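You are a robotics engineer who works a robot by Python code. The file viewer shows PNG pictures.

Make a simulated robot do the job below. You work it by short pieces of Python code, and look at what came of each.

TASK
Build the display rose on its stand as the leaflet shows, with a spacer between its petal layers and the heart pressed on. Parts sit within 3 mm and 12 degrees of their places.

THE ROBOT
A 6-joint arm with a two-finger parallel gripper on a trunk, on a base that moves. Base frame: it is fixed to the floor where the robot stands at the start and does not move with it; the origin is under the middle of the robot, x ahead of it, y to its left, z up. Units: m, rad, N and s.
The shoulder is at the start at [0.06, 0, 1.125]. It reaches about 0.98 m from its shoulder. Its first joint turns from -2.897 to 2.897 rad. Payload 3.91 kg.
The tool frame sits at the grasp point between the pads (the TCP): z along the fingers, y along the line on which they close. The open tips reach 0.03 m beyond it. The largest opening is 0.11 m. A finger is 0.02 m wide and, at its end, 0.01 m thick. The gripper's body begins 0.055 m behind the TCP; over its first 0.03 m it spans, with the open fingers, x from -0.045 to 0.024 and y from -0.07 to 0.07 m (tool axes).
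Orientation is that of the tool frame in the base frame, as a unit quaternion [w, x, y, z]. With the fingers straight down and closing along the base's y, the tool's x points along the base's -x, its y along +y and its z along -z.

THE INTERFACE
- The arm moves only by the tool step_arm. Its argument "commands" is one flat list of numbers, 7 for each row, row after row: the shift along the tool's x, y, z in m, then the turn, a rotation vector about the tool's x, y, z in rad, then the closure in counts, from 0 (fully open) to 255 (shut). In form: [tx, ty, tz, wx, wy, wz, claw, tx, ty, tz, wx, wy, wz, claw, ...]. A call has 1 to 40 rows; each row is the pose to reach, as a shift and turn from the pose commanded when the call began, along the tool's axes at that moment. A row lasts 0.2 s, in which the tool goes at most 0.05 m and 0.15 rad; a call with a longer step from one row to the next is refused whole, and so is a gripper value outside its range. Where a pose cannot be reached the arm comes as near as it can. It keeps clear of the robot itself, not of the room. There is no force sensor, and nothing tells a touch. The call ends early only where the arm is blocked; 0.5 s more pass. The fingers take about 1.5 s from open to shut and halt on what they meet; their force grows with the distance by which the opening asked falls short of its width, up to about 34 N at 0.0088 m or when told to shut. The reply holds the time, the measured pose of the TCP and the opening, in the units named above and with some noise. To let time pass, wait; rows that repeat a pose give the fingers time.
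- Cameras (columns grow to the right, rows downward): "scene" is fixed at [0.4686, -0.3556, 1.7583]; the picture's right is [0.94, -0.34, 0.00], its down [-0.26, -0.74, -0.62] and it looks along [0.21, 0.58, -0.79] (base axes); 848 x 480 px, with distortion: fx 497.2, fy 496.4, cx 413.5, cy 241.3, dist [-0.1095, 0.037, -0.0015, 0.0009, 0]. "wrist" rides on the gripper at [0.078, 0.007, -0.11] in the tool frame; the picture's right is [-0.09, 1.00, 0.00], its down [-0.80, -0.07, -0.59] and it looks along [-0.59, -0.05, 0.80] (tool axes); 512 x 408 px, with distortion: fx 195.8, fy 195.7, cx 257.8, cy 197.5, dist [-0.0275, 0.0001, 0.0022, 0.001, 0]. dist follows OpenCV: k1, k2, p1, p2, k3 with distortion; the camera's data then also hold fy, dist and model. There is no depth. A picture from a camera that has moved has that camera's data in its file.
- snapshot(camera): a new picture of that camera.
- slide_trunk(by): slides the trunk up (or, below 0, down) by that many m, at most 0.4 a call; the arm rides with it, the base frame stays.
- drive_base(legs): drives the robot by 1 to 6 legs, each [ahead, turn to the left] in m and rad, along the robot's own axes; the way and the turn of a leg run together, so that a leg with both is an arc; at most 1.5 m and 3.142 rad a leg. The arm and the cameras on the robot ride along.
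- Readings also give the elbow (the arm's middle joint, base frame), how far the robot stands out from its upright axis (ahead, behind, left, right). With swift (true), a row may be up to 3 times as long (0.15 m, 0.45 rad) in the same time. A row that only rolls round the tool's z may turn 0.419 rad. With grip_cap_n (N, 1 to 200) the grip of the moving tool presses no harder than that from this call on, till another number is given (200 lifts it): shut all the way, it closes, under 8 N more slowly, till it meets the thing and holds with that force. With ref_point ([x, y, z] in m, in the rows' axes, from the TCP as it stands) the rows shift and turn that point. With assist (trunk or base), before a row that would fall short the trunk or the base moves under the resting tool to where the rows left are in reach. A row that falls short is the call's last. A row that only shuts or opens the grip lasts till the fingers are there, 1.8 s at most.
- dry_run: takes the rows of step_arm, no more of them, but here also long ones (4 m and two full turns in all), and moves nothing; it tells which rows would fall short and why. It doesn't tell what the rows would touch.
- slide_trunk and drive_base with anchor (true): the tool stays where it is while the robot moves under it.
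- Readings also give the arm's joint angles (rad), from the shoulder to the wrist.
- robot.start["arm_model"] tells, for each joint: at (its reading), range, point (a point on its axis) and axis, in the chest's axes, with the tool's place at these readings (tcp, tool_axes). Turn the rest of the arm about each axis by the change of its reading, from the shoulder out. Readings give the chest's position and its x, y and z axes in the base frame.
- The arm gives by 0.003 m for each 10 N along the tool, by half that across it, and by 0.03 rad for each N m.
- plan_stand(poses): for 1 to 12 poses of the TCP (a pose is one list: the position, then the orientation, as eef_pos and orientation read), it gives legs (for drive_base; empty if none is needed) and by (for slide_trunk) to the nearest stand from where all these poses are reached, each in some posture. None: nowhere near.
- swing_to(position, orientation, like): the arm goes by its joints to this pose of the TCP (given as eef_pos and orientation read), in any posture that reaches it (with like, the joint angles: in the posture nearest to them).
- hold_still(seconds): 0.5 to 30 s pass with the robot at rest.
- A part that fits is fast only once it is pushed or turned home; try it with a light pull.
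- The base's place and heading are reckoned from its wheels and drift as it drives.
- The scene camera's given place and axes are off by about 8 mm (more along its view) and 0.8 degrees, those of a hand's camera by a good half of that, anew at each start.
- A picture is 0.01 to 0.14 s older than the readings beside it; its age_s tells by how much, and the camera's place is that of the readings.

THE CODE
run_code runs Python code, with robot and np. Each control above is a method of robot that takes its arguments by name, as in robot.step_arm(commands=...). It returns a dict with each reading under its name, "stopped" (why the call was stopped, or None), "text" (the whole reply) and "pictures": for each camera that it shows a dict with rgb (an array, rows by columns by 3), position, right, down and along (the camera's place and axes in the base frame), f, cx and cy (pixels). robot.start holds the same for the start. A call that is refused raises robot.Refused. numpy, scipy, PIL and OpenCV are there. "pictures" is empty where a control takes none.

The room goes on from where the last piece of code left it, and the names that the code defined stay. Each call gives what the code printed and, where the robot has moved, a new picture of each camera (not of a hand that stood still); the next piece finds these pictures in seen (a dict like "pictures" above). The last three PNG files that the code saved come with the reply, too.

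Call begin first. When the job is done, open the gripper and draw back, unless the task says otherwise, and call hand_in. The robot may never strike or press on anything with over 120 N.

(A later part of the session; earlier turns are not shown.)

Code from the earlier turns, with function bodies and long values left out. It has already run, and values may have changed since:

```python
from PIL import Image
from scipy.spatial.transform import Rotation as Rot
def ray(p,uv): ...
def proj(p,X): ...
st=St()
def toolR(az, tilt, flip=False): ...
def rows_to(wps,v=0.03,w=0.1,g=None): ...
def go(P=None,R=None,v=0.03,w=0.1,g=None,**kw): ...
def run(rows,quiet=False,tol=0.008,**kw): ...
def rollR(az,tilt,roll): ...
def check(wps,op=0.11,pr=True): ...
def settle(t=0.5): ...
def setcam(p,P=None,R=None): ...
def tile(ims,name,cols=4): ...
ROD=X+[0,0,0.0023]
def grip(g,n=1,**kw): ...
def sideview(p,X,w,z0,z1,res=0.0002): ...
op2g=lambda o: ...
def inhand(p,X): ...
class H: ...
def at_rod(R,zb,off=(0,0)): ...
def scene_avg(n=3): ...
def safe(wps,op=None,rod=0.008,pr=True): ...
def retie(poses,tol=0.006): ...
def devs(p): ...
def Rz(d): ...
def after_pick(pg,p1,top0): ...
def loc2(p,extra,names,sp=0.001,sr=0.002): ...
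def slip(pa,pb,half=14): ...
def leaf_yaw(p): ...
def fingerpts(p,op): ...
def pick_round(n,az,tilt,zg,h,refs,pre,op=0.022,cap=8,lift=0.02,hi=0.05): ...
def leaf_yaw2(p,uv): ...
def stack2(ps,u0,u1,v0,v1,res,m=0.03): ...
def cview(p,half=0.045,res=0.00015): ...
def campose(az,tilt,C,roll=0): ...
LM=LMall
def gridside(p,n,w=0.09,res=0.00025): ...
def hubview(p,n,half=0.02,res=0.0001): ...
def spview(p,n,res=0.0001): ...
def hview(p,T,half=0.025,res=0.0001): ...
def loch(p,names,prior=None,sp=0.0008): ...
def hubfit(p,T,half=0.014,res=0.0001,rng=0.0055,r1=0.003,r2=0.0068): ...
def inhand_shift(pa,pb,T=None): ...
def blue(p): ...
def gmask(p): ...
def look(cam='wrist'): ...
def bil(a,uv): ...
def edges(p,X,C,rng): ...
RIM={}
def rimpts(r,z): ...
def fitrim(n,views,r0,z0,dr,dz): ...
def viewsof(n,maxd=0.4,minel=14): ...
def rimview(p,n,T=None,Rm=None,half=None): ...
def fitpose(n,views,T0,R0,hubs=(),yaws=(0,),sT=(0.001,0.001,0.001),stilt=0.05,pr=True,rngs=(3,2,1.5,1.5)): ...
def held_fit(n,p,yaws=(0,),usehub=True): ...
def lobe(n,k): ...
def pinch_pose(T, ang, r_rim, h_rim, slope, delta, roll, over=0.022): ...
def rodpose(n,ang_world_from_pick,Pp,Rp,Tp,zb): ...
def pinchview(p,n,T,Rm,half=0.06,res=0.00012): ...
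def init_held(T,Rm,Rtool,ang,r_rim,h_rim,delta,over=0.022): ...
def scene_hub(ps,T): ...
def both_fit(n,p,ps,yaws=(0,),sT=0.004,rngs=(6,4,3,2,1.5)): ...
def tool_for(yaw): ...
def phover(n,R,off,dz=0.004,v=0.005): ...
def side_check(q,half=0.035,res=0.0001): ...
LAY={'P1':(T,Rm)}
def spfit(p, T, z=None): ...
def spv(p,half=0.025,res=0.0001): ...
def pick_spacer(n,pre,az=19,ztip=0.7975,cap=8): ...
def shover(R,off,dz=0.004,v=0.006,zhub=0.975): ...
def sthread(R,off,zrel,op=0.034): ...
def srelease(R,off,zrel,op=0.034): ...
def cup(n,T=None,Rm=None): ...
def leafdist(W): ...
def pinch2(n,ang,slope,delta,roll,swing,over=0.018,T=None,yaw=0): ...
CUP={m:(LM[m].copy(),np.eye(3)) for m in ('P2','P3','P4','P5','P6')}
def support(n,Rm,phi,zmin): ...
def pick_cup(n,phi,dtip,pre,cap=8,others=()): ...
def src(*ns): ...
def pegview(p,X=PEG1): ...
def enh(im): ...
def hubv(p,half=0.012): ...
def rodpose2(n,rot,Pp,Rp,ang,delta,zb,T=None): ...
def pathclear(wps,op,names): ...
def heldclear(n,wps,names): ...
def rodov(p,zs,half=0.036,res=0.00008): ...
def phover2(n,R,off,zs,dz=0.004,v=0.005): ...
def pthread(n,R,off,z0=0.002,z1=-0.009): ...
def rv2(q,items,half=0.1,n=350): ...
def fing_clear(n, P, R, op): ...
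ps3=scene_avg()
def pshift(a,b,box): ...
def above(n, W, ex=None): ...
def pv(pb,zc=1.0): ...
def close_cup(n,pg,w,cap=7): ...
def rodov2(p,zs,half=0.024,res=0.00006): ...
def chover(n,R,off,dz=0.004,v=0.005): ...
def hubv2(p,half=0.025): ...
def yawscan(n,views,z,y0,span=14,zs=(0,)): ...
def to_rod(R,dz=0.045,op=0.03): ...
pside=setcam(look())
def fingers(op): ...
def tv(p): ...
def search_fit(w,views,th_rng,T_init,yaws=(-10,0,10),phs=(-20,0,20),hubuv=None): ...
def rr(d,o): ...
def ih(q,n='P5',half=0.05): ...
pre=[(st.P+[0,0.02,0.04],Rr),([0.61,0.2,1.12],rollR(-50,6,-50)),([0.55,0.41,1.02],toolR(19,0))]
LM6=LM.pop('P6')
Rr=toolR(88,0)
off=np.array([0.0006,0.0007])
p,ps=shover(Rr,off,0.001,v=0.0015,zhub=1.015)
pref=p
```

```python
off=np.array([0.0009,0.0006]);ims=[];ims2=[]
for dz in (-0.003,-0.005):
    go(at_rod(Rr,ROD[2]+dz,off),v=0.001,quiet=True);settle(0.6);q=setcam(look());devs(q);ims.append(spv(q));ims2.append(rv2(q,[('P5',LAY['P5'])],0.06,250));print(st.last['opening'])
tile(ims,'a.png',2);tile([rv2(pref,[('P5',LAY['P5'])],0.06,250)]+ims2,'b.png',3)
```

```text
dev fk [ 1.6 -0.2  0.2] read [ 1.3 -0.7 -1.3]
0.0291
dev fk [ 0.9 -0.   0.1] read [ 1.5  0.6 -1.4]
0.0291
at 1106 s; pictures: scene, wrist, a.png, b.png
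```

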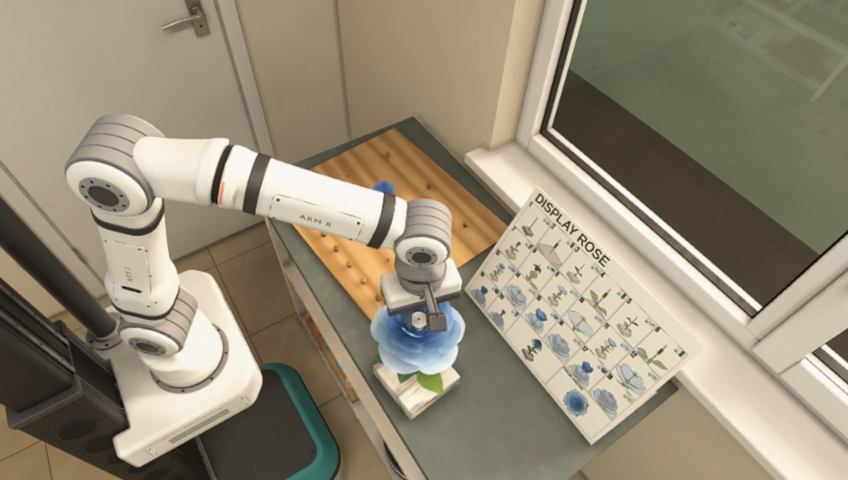

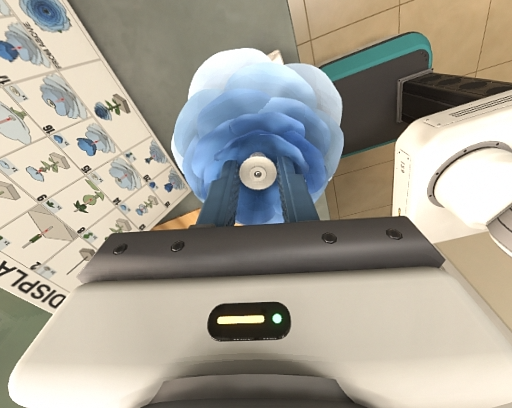

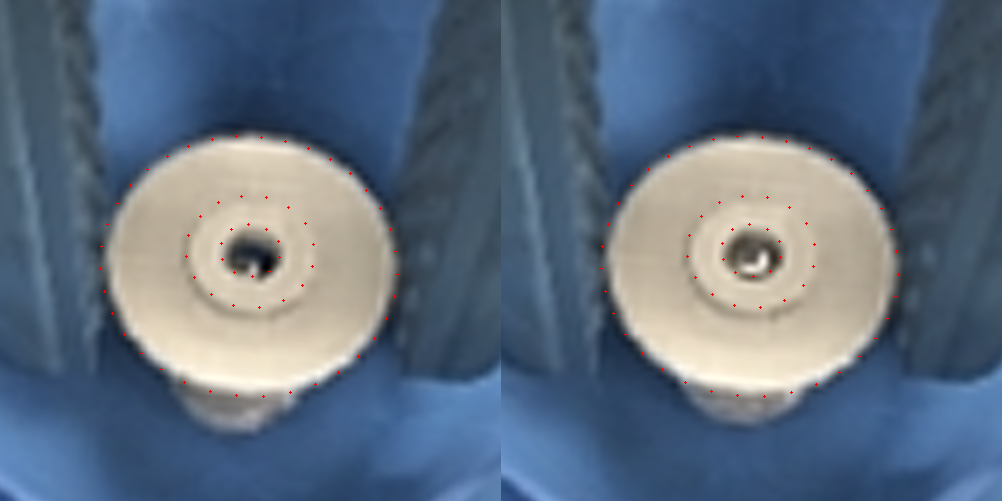

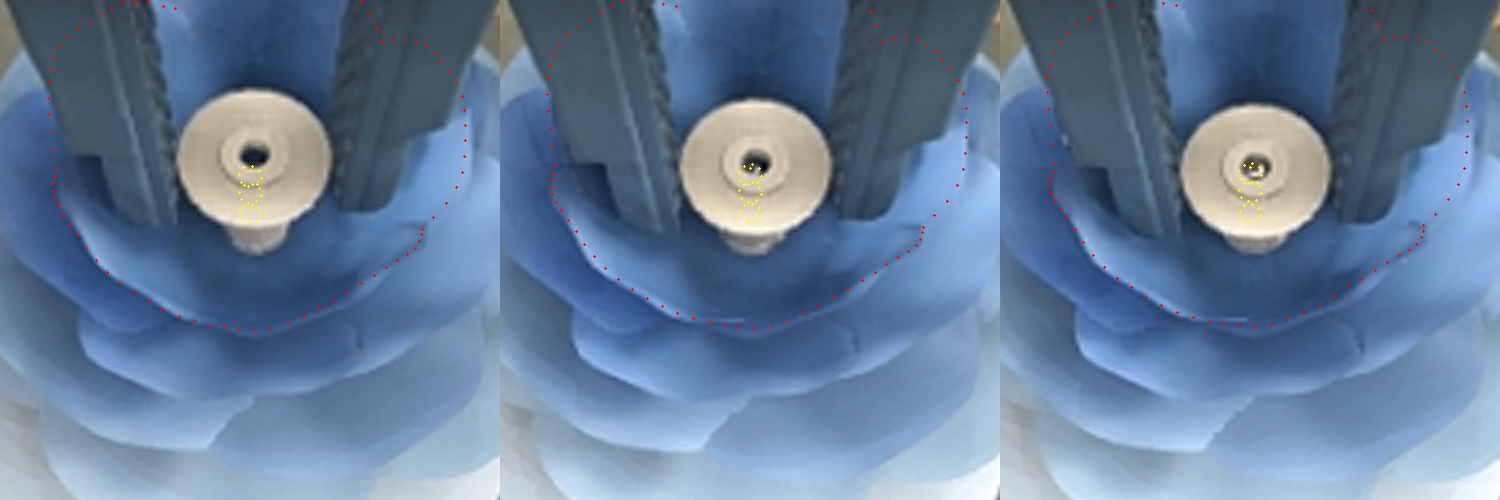

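```python
go(at_rod(Rr,ROD[2]-0.0058,off),v=0.001,quiet=True);settle(0.5);pb=setcam(look())
grip(op2g(0.0326));settle(0.8);pc=setcam(look());print(st.last['opening'])
tile([spv(pb),spv(pc)],'a.png',2);tile([rv2(q,[('P5',LAY['P5'])],0.06,250) for q in (pb,pc)],'b.png',2)
```

```text
0.0305
at 1109 s; pictures: scene, wrist, a.png, b.png
```

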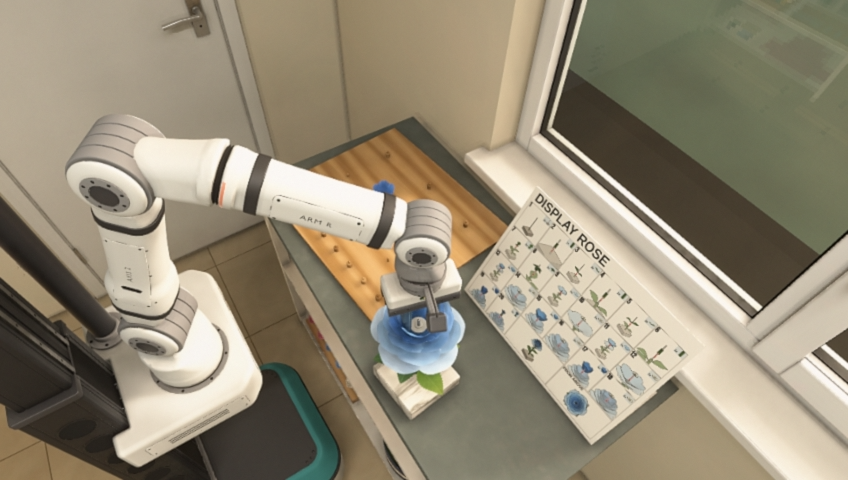

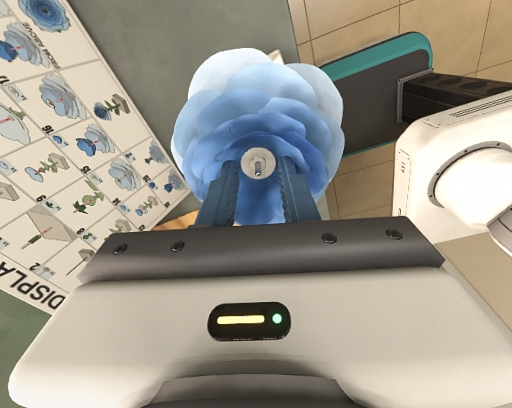

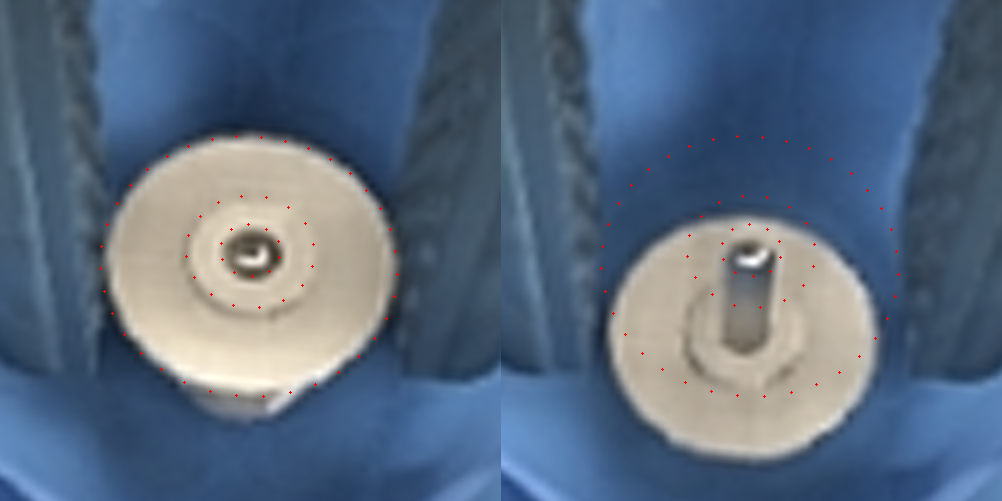

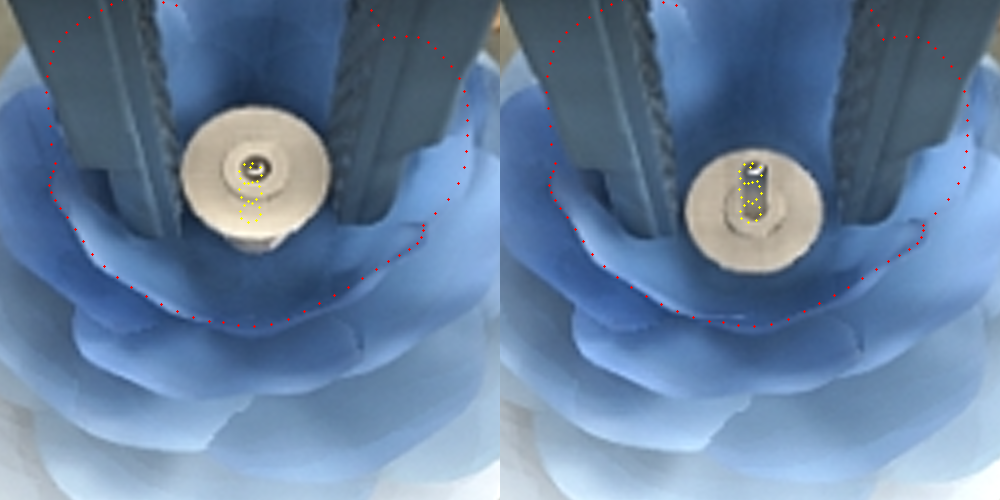

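```python
grip(op2g(0.022));settle(0.5);print(st.last['opening'])
go(st.P+[0,0,0.012],v=0.003,quiet=True);go(np.r_[st.P[:2],1.115],v=0.01,quiet=True);grip(op2g(0.09));settle();pd=setcam(look());devs(pd)
for n,y0 in (('P4',36),('P5',-72)): print(n,yawscan(n,[pd],LAY[n][0][2],y0,zs=np.arange(-0.003,0.0031,0.001)))
Image.fromarray(rv2(pd,[('P5',LAY['P5']),('P4',LAY['P4'])],0.085)).save('b.png');Image.fromarray(rodov2(pd,1.0195)).save('a.png')
LM['P6']=LM6
q=pside;im=sideview(q,LM['P6'],0.04,0.78,0.85,0.0001).copy()
for z in np.arange(0.8055,0.85,0.01): im[int((0.85-z)/0.0001),::6]=(255,0,0)
for x_ in range(0,801,100): im[::6,x_]=(255,0,0)
Image.fromarray(im).save('c.png')
X=RIM['P6'];print(np.c_[np.degrees(np.arctan2(X[:,1],X[:,0]))%360,np.hypot(X[:,0],X[:,1])*1000,X[:,2]*1000][::2].round(1).tolist())
```

```text
0.0225
dev fk [ 0.7 -1.2 -0.1] read [ 1.4  0.7 -0.7]
P4 (np.float64(843.9895), np.float64(35.5), np.float64(1.004))
P5 (np.float64(835.9088), np.float64(-70.0), np.float64(1.016))
[[0.0, 27.2, 34.1], [8.0, 26.9, 34.6], [16.0, 26.6, 34.2], [24.0, 25.5, 32.9], [32.0, 24.7, 30.3], [40.0, 25.4, 28.4], [48.0, 26.2, 30.7], [56.0, 27.1, 32.5], [64.0, 28.0, 33.4], [72.0, 27.7, 34.0], [80.0, 27.4, 33.9], [88.0, 27.1, 33.3], [96.0, 25.9, 32.5], [104.0, 25.5, 29.5], [112.0, 26.6, 27.2], [120.0, 27.1, 30.0], [128.0, 27.1, 32.3], [136.0, 26.9, 33.8], [144.0, 27.1, 34.1], [152.0, 27.9, 33.5], [160.0, 27.7, 32.4], [168.0, 27.1, 30.1], [176.0, 27.5, 26.6], [184.0, 26.5, 26.3], [192.0, 26.9, 29.9], [200.0, 27.0, 32.0], [208.0, 26.8, 33.3], [216.0, 27.9, 33.7], [224.0, 27.7, 33.7], [232.0, 26.7, 33.4], [240.0, 26.4, 31.6], [248.0, 27.2, 27.9], [256.0, 27.2, 26.5], [264.0, 27.0, 29.8], [272.0, 27.4, 31.7], [280.0, 27.4, 33.5], [288.0, 26.1, 35.0], [296.0, 25.8, 35.1], [304.0, 25.4,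 34.2], [312.0, 25.1, 32.3], [320.0, 25.4, 29.2], [328.0, 26.4, 28.3], [336.0, 26.4, 31.6], [344.0, 27.0, 32.8], [352.0, 27.5, 33.2]]
at 1114 s; pictures: scene, wrist, b.png, a.png, c.png
```

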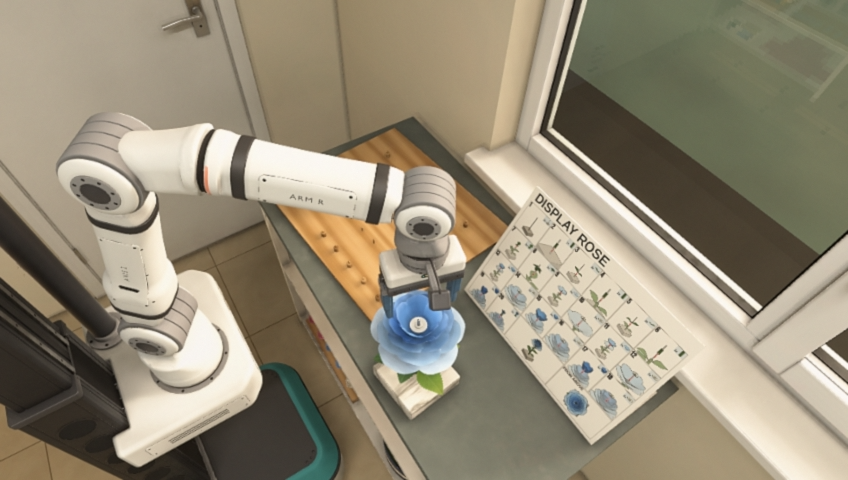

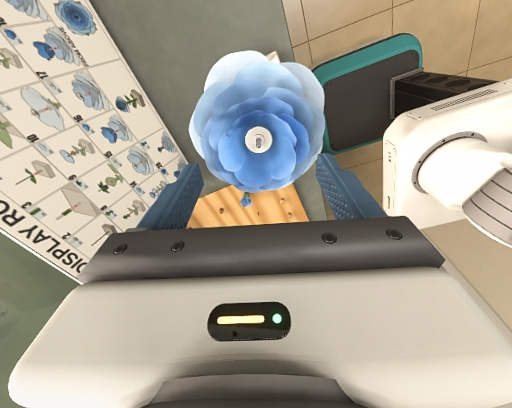

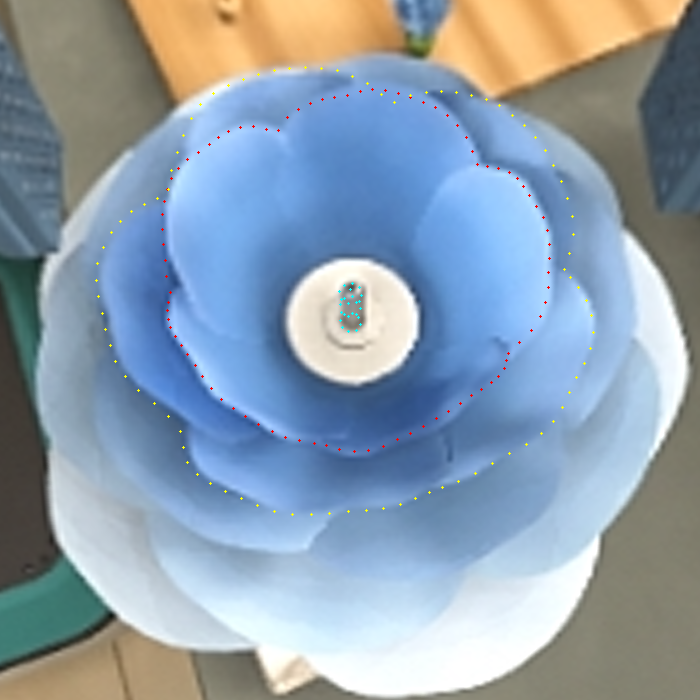

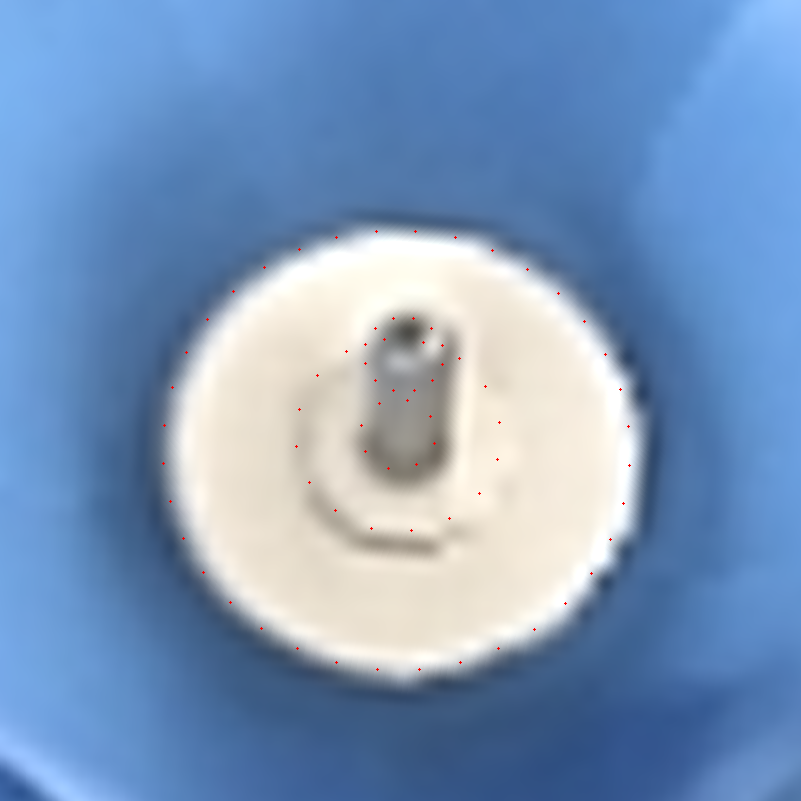

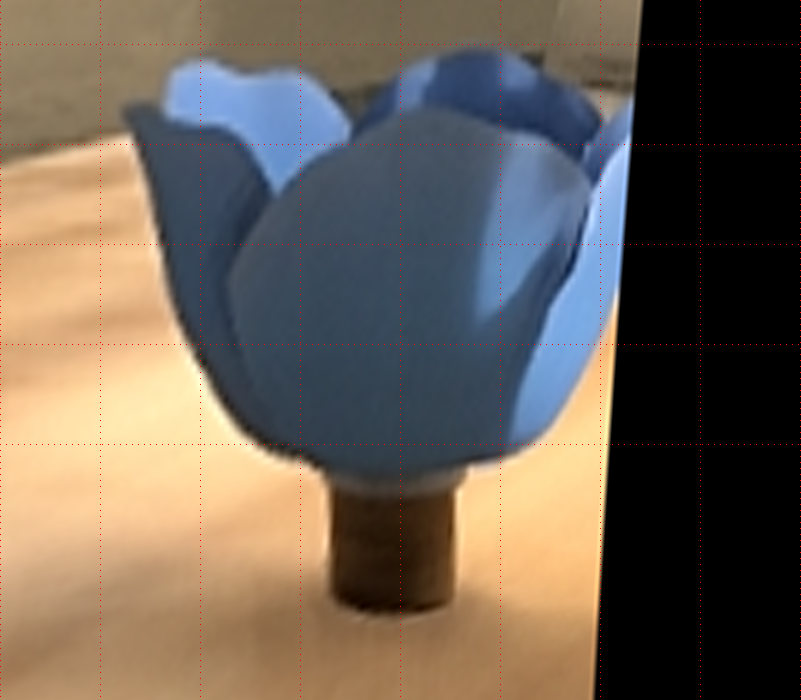

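```python
LAY['P5']=(np.r_[ROD[:2],1.015],Rz(-70.5));CUP['P6']=(LM['P6'].copy(),np.eye(3))
ANG=144;Pp,Rp=pinch2('P6',ANG,75,0,-90,0,over=0.0125);Pp=Pp-Rp[:,1]*0.0017;Ppre=Pp-Rp[:,2]*0.028
wps=[([0.62,0.2,1.13],toolR(45,0)),([0.66,0.45,1.02],rollR(-20,8,-50)),(Ppre+[0,0,0.04],Rp),(Ppre,Rp)]
safe(wps+[(Pp,Rp)],op=0.09);m=pathclear(wps,0.09,['P6']);assert m['rose']>0.012
run(rows_to(wps[:1],0.025,0.07),quiet=True);run(rows_to(wps[1:-1],0.02,0.07,g=op2g(0.016)),quiet=True);go(Ppre,Rp,v=0.005,quiet=True);settle(1.0);p=look();x=loch(p,['P6'],devs(p))
T_,R_=fitpose('P6',[p],*CUP['P6'],stilt=0.01);Image.fromarray(pinchview(p,'P6',*CUP['P6'],0.05,0.00015)).save('a.png')
```

```text
{'body_rod': 0.136, 'body_z': 0.894, 'fing_rod': 0.068, 'fing_z': 0.812, 'arm_rod': 0.227, 'dq': np.float64(0.15), 'err': np.float64(0.0), 'j6': np.float64(0.8)} [-0.41  0.63  0.    1.66 -0.35  0.8  -0.05]
{'P6': 0.027, 'heart': 0.193, 'rose': 0.033, 'leaf': 0.235}
dev fk [ 0.1  0.6 -0.3] read [-1.4  1.2  0.1]
loch [-1.6  1.7 -0.7  0.5  0.6  0. ] [ 0.6 -0. ] hub in tool [  0.5 -18.3  84.8] [239.85 144.82]
P6 T [0.7057 0.4989 0.8041] yaw 0.3 axis deg [-1.1 -0.8] n 61 rms 0.44
at 1125 s; pictures: scene, wrist, a.png
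```

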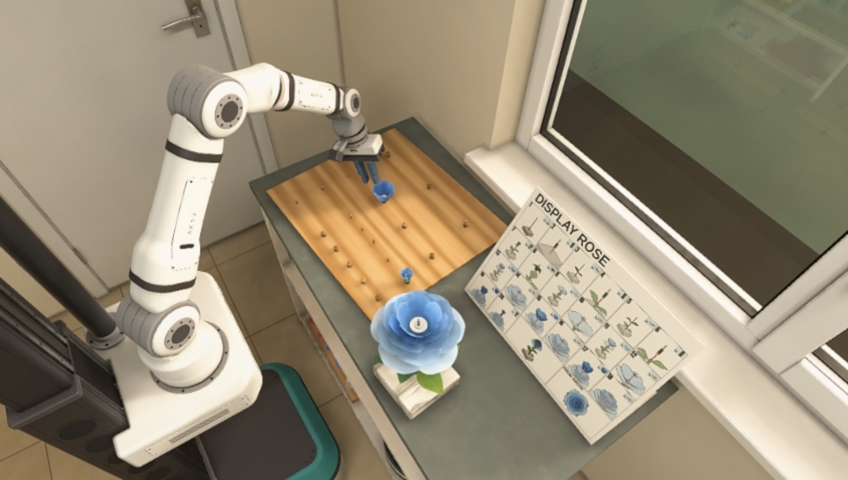

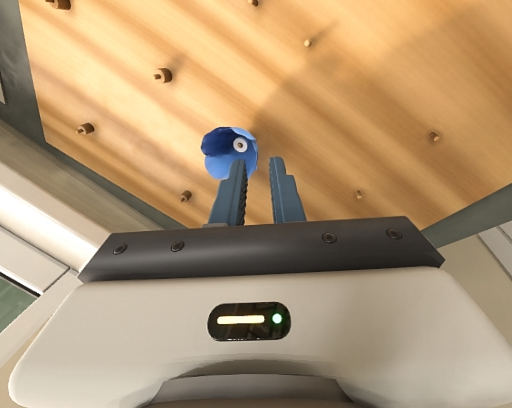

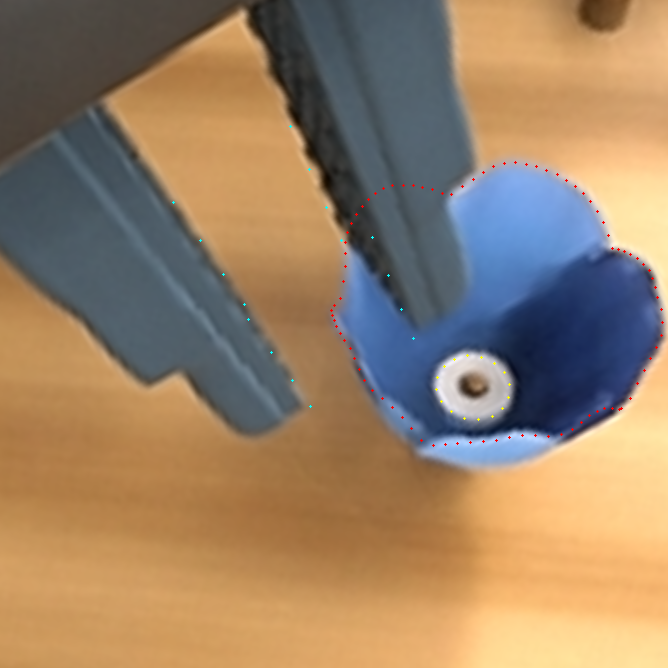

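```python
Pp2=Pp-x[:3]*0.9
go(Pp2-Rp[:,2]*0.02,Rp,v=0.003,quiet=True);go(Pp2,Rp,v=0.003,quiet=True);settle(0.8);p=look();x=loch(p,['P6'],x[:3]);pg=p
H.top=(CUP['P6'][0]-p['tP'])@p['tR'];H.R=p['tR'].T@CUP['P6'][1];H.ax=H.R[:,2].copy();H.h=0.006
ims=[ih(p,'P6',0.04)]
for op in (0.012,0.0085,0.005):
    run([(st.P,st.R,op2g(op))],quiet=True,grip_cap_n=7);settle(1.0);p=look();setcam(p,pg['tP'],pg['tR']);print(op,st.last['opening'])
    ims.append(ih(p,'P6',0.04))
tile(ims,'b.png',2)
```

```text
loch [-1.7  0.3 -0.9 -0.3  0.1 -0.2] [-0.2 -0.3] hub in tool [ -1.2 -15.4  56.5] [241.1 157.9]
0.012 0.0117
0.0085 0.0097
0.005 0.0052
at 1134 s; pictures: scene, wrist, b.png
```

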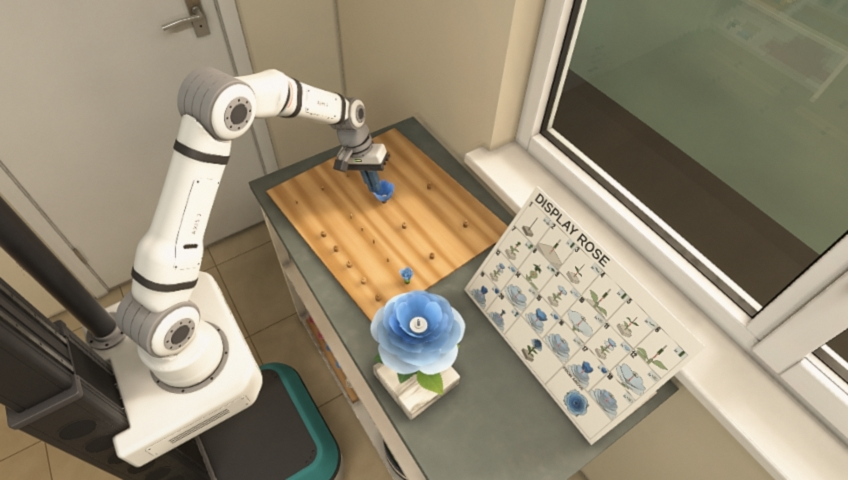

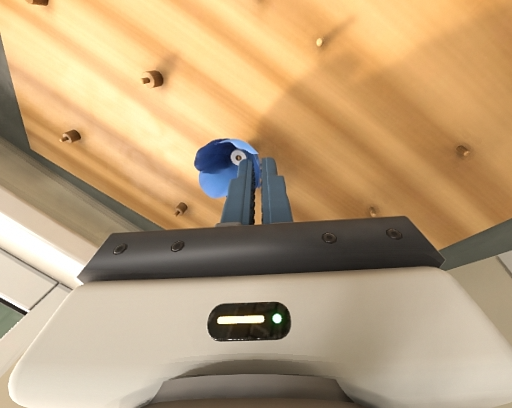

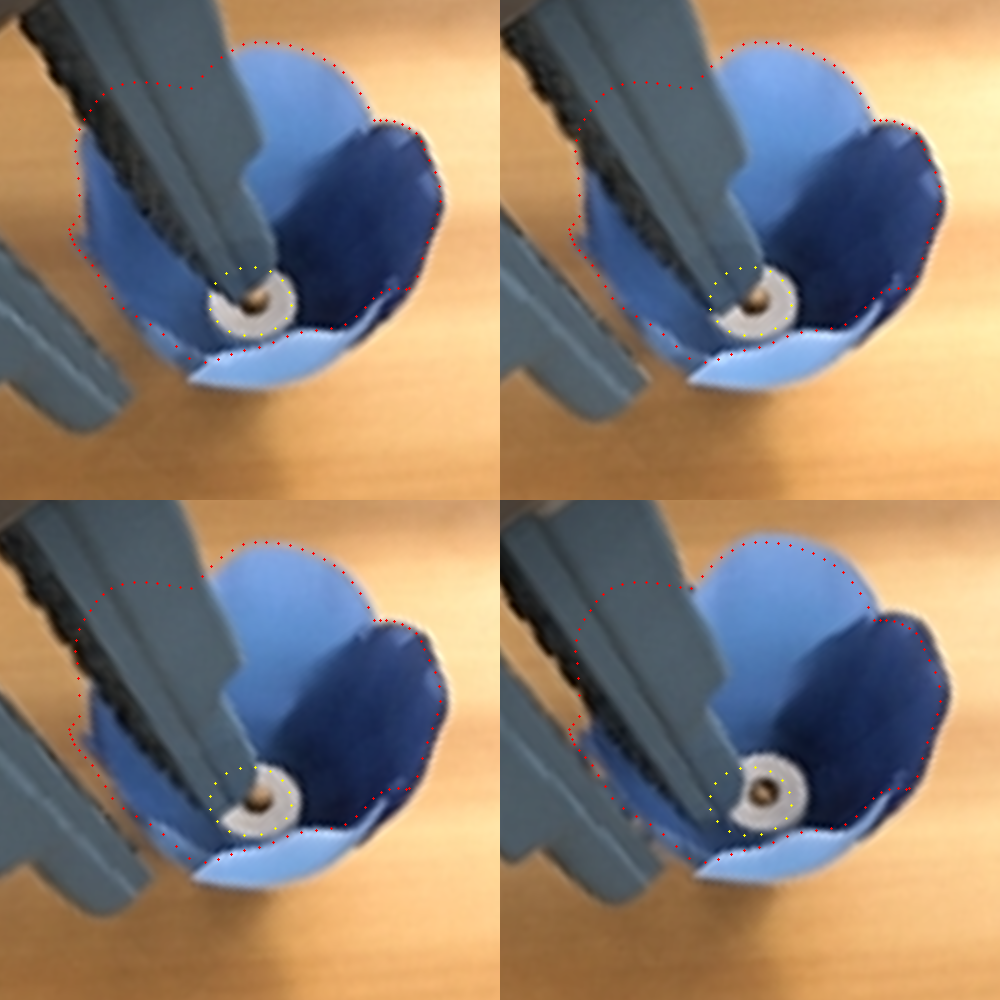

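```python
go(st.P+Rp[:,1]*0.0018,v=0.002,quiet=True)
grip(255,grip_cap_n=15);settle(1.0);p1=setcam(look());print(st.last['opening'])
go(st.P+[0,0,0.003],v=0.001,quiet=True);settle(2.0);p2=setcam(look());print(st.last['opening'])
h=[(hubfit(q,inhand(q,H.top),rng=0.006)[0]-q['tP'])@q['tR'] for q in (p1,p2)];print(np.array(h)*1000)
tile([ih(p1,'P6',0.04),ih(p2,'P6',0.04)],'a.png',2)
```

```text
0.0042
0.0042
[[ -1.9128 -20.8377  57.9274]
 [ -1.6189 -20.4469  57.8227]]
at 1140 s; pictures: scene, wrist, a.png
```

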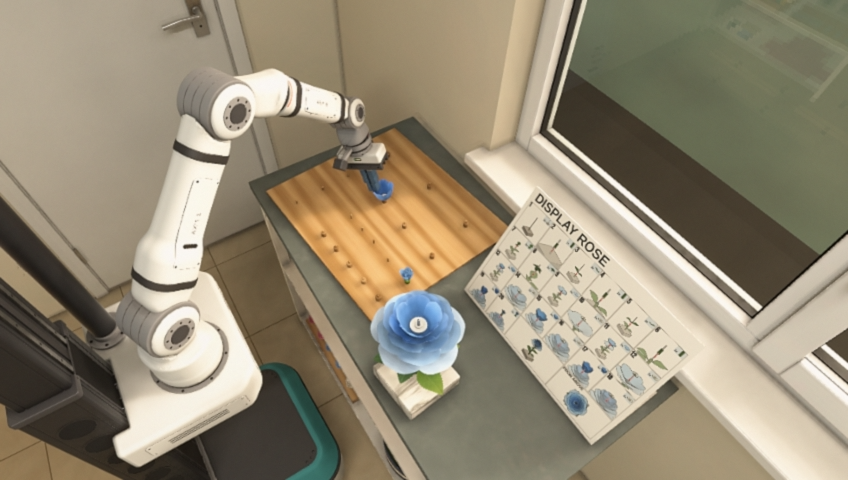

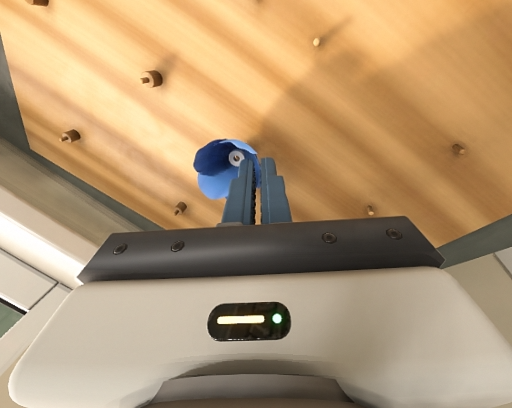

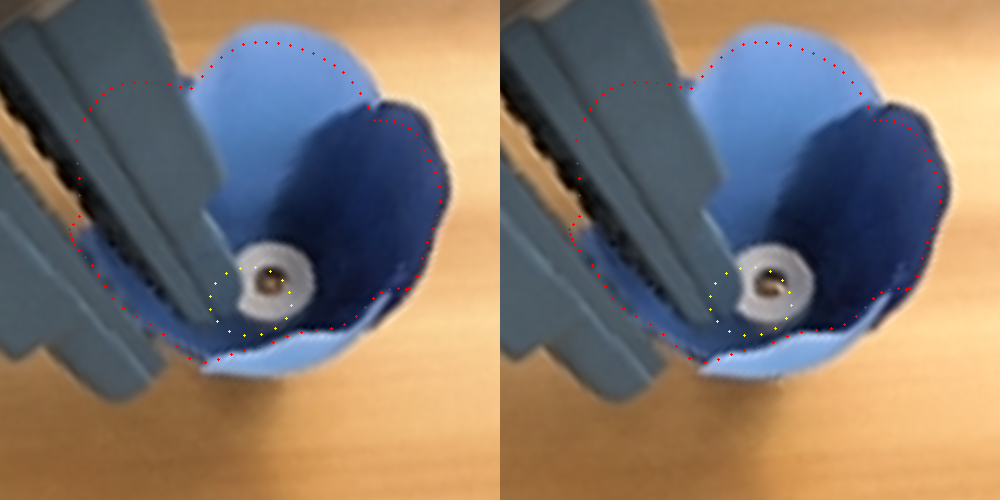

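```python
go(st.P+[0,0,0.009],v=0.0015,quiet=True);settle(3.0);p3=setcam(look());print(st.last['opening'])
h3=(hubfit(p3,inhand(p3,h[1]),rng=0.003)[0]-p3['tP'])@p3['tR'];print(h3*1000);assert np.linalg.norm(h3-h[1])<0.001
H0top=(CUP['P6'][0]-pg['tP'])@pg['tR'];H0R=pg['tR'].T@CUP['P6'][1];uvh=proj(p3,inhand(p3,h3))[0];best=[];o_,d_=ray(p3,uvh)
for th in np.arange(0,15,1.0):
  for ry in (-4,-2,0,2,4):
    for zt in (0.053,0.0545,0.056,0.0575):
      for y in (-4,0,4):
        Rx=Rot.from_euler('xy',[th,ry],degrees=True).as_matrix();t=(zt-(o_-p3['tP'])@p3['tR'][:,2])/(d_@p3['tR'][:,2]);T=o_+d_*t;Rm=p3['tR']@Rx@H0R@Rz(y)
        X=RIM['P6']@Rm.T+T;E,nrm,good=edges(p3,X,T,3.0);e=np.sum((E-proj(p3,X))*nrm,1);best.append((np.sum(np.exp(-e[good]**2/(2*0.8**2))),th,ry,zt,y,T,Rm))
best.sort(key=lambda a:-a[0]);print([np.round(b[:5],4).tolist() for b in best[:6]])
T,Rm=fitpose('P6',[p3],best[0][5],best[0][6],[(p3,uvh)],sT=(0.001,)*3,stilt=0.02)
H.top=(T-p3['tP'])@p3['tR'];H.R=p3['tR'].T@Rm;H.ax=H.R[:,2].copy();print(H.top*1000,H.ax)
Image.fromarray(ih(p3,'P6',0.04)).save('a.png');ps=scene_avg()
for nme,box in (('heart',(396,264,416,286)),('pegs',(312,222,358,270)),('corner',(488,215,510,245))):
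    try: print(nme,pshift(ps3['rgb'],ps['rgb'],box))
    except Exception as e: print(nme,'fail')
```

```text
0.0042
[ -2.0891 -21.0721  57.9902]
[[42.2936, 9.0, -2.0, 0.0575, 0.0], [42.1946, 11.0, -4.0, 0.0545, 0.0], [41.2185, 10.0, -4.0, 0.056, 0.0], [41.1131, 9.0, -2.0, 0.056, 0.0], [40.3433, 12.0, -4.0, 0.053, 0.0], [40.2218, 8.0, -2.0, 0.0575, 0.0]]
P6 T [0.7094 0.4965 0.8195] yaw 0.4 axis deg [-9.6  3.3] n 50 rms 0.57
[ -1.3464 -20.7973  56.1405] [ 0.0515 -0.0912 -0.9945]
heart (0.894, array([0.1, 0.4], dtype=float32))
pegs (0.661, array([-5.14, -3.95], dtype=float32))
corner (0.997, array([-0.08,  0.03], dtype=float32))
at 1145 s; pictures: scene, wrist, a.png
```

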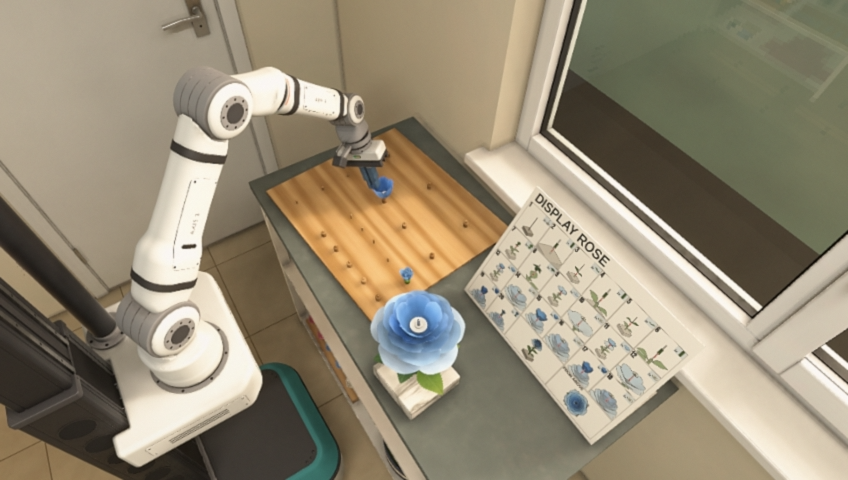

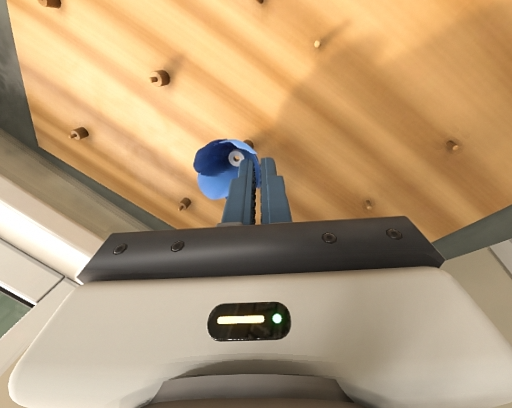

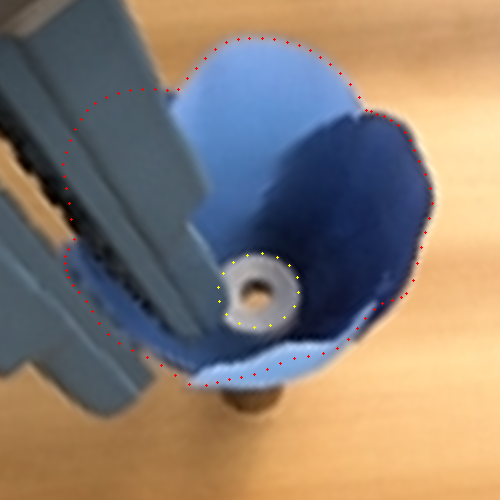

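```python
Rx=Rot.from_euler('xy',[9,-1.5],degrees=True).as_matrix();H.R=Rx@H0R;H.ax=H.R[:,2].copy();t=(0.0553-(o_-p3['tP'])@p3['tR'][:,2])/(d_@p3['tR'][:,2]);H.top=(o_+d_*t-p3['tP'])@p3['tR'];print(H.top*1000,H.ax)
LM.pop('P6');Rr=tool_for(-36)
go(st.P+[0,0,0.02],v=0.005,quiet=True)
Pv=at_rod(Rr,ROD[2]+0.036)-Rr[:,0]*0.028
wps=[(st.P+[-0.01,-0.01,0.07],st.R),([0.66,0.36,1.06],tool_for(-15)),([0.63,0.2,1.16],tool_for(-30)),(Pv+[0,0,0.025],Rr),(Pv,Rr)]
check(wps+[(at_rod(Rr,1.02),Rr)],0.004);safe(wps);m=pathclear(wps,0.004,[]);m2=heldclear('P6',wps,[]);assert min(m.values())>0.012 and min(m2.values())>0.012
run(rows_to(wps,0.015,0.05),quiet=True);settle(1.0);p=setcam(look());devs(p);ps=scene_avg();print((hubfit(p,inhand(p,H.top),rng=0.003)[0]-p['tP'])@p['tR']*1000)
Image.fromarray(rodov2(p,1.0195,0.028,0.00008)).save('b.png');tile([ih(p,'P6',0.04),ih(dict(ps,tP=p['tP'],tR=p['tR']),'P6',0.04)],'a.png',2)
```

```text
[ -0.8726 -20.6363  55.3   ] [ 0.0263 -0.1047 -0.9942]
{'body_rod': 0.101, 'body_z': 0.95, 'fing_rod': 0.017, 'fing_z': 0.878, 'arm_rod': 0.192, 'dq': np.float64(0.1), 'err': np.float64(0.0), 'j6': np.float64(0.9)} [ 0.55  0.12  0.    1.78 -0.11  1.21 -0.59]
{'body_rod': 0.152, 'body_z': 0.95, 'fing_rod': 0.069, 'fing_z': 0.879, 'arm_rod': 0.244, 'dq': np.float64(0.07), 'err': np.float64(0.0), 'j6': np.float64(0.9)} [ 0.52  0.15  0.    1.59 -0.1   1.36 -0.57]
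{'heart': 0.201, 'rose': 0.047, 'leaf': 0.261}
held {'heart': 0.172, 'rose': 0.018, 'leaf': 0.233}
dev fk [ 1.8  0.6 -0.6] read [ 0.6  0.8 -1.6]
[ -0.8693 -20.3218  55.267 ]
at 1156 s; pictures: scene, wrist, b.png, a.png
```

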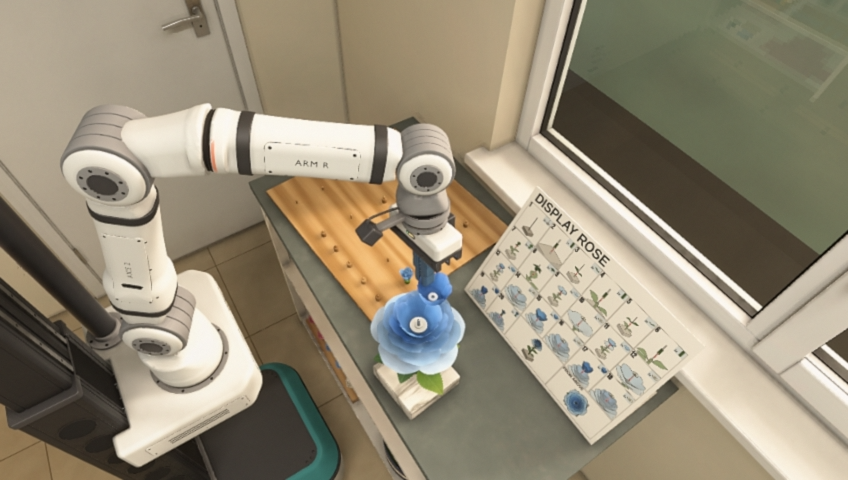

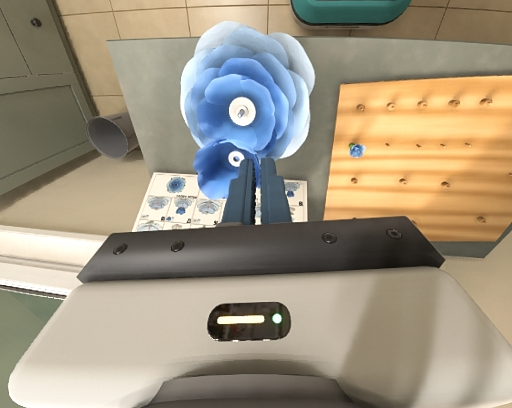

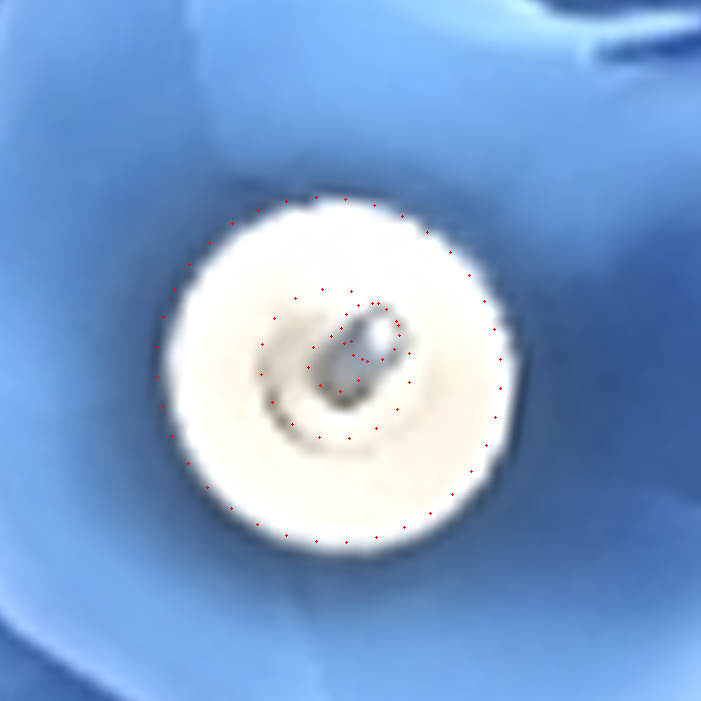

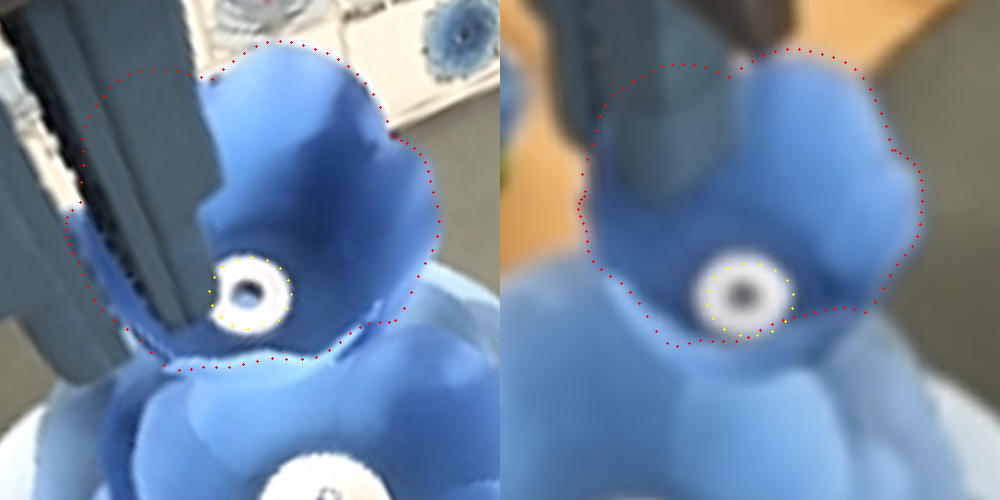

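```python
off=np.array([0.0005,-0.0006])
go(at_rod(Rr,ROD[2]+0.034,off),v=0.008,quiet=True);p,ps=phover2('P6',Rr,off,1.0195,dz=0.004,v=0.004)
for z in (1.023,1.025,1.027,1.029): print(z,[round(above('P5',at_rod(Rr,z,off)+fingers(op)@Rr.T,3.2),4) for op in (0.0042,0.0075,0.009)])
W=at_rod(Rr,1.027,off)+np.array([[x_,0.0021+t_,0.03] for x_ in (-.01,.01) for t_ in (0,0.01)])@Rr.T;print(np.c_[np.hypot(*(W[:,:2]-ROD[:2]).T),np.degrees(np.arctan2(W[:,1]-ROD[1],W[:,0]-ROD[0])),W[:,2]])
```

```text
dev fk [ 1.  -1.2  0.3] read [ 0.7 -1.7 -1.6]
scene hub - rod mm [-0.5 -0.9  0. ] [-0.2 -0.3  0. ]
wrist hub - rod [ 0.5 -0.4  0. ] tri - rod [-0.1 -0.4  0.6] [0.0003, 0.0003]
1.023 [0.0026, -0.0024, 0.0001]
1.025 [0.0046, -0.0004, 0.0021]
1.027 [0.0066, 0.0016, 0.0041]
1.029 [0.0086, 0.0036, 0.0061]
[[  0.0265  85.6266   1.0555]
 [  0.0359  91.6776   1.0545]
 [  0.0265 129.9612   1.0561]
 [  0.0359 124.0131   1.055 ]]
at 1160 s; pictures: scene, wrist, a.png
```

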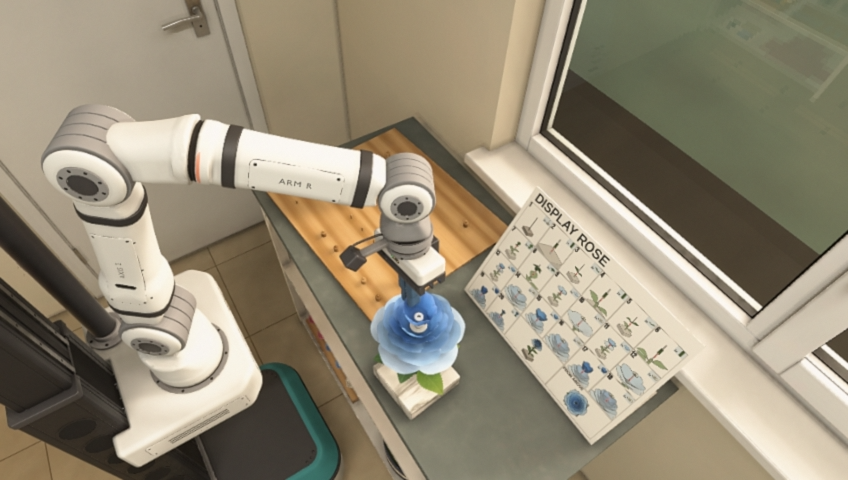

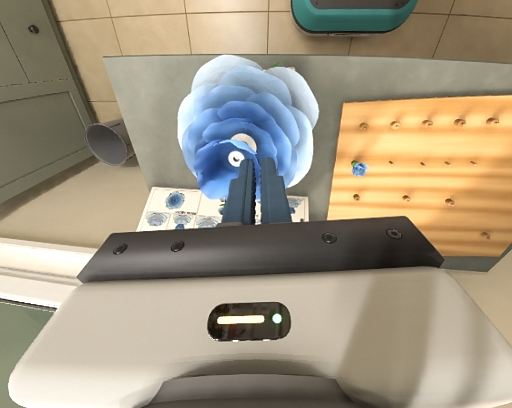

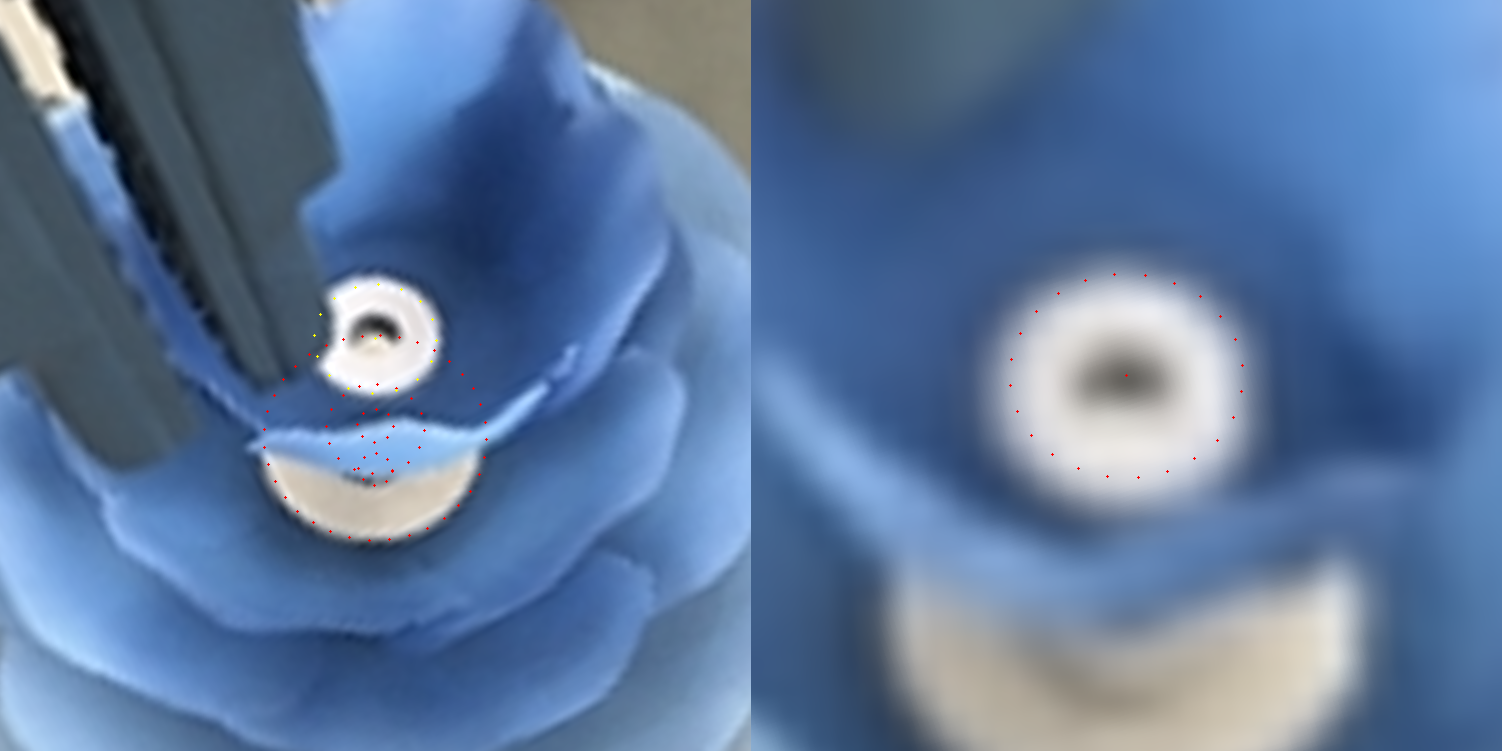

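```python
off=np.array([0.0007,-0.0002]);pb=pthread('P6',Rr,off,z1=-0.009)
Image.fromarray(rv2(pb,[('P5',LAY['P5']),('P4',LAY['P4'])],0.07)).save('b.png')
```

```text
dev fk [ 1.6 -0.2  0.3] read [ 1.3  0.7 -0.5]
[(0.84, [0.14, 1.47]), (1.0, [0.12, 0.02]), (1.0, [-0.05, 0.05])] 0.0042
at 1165 s; pictures: scene, wrist, a.png, b.png
```

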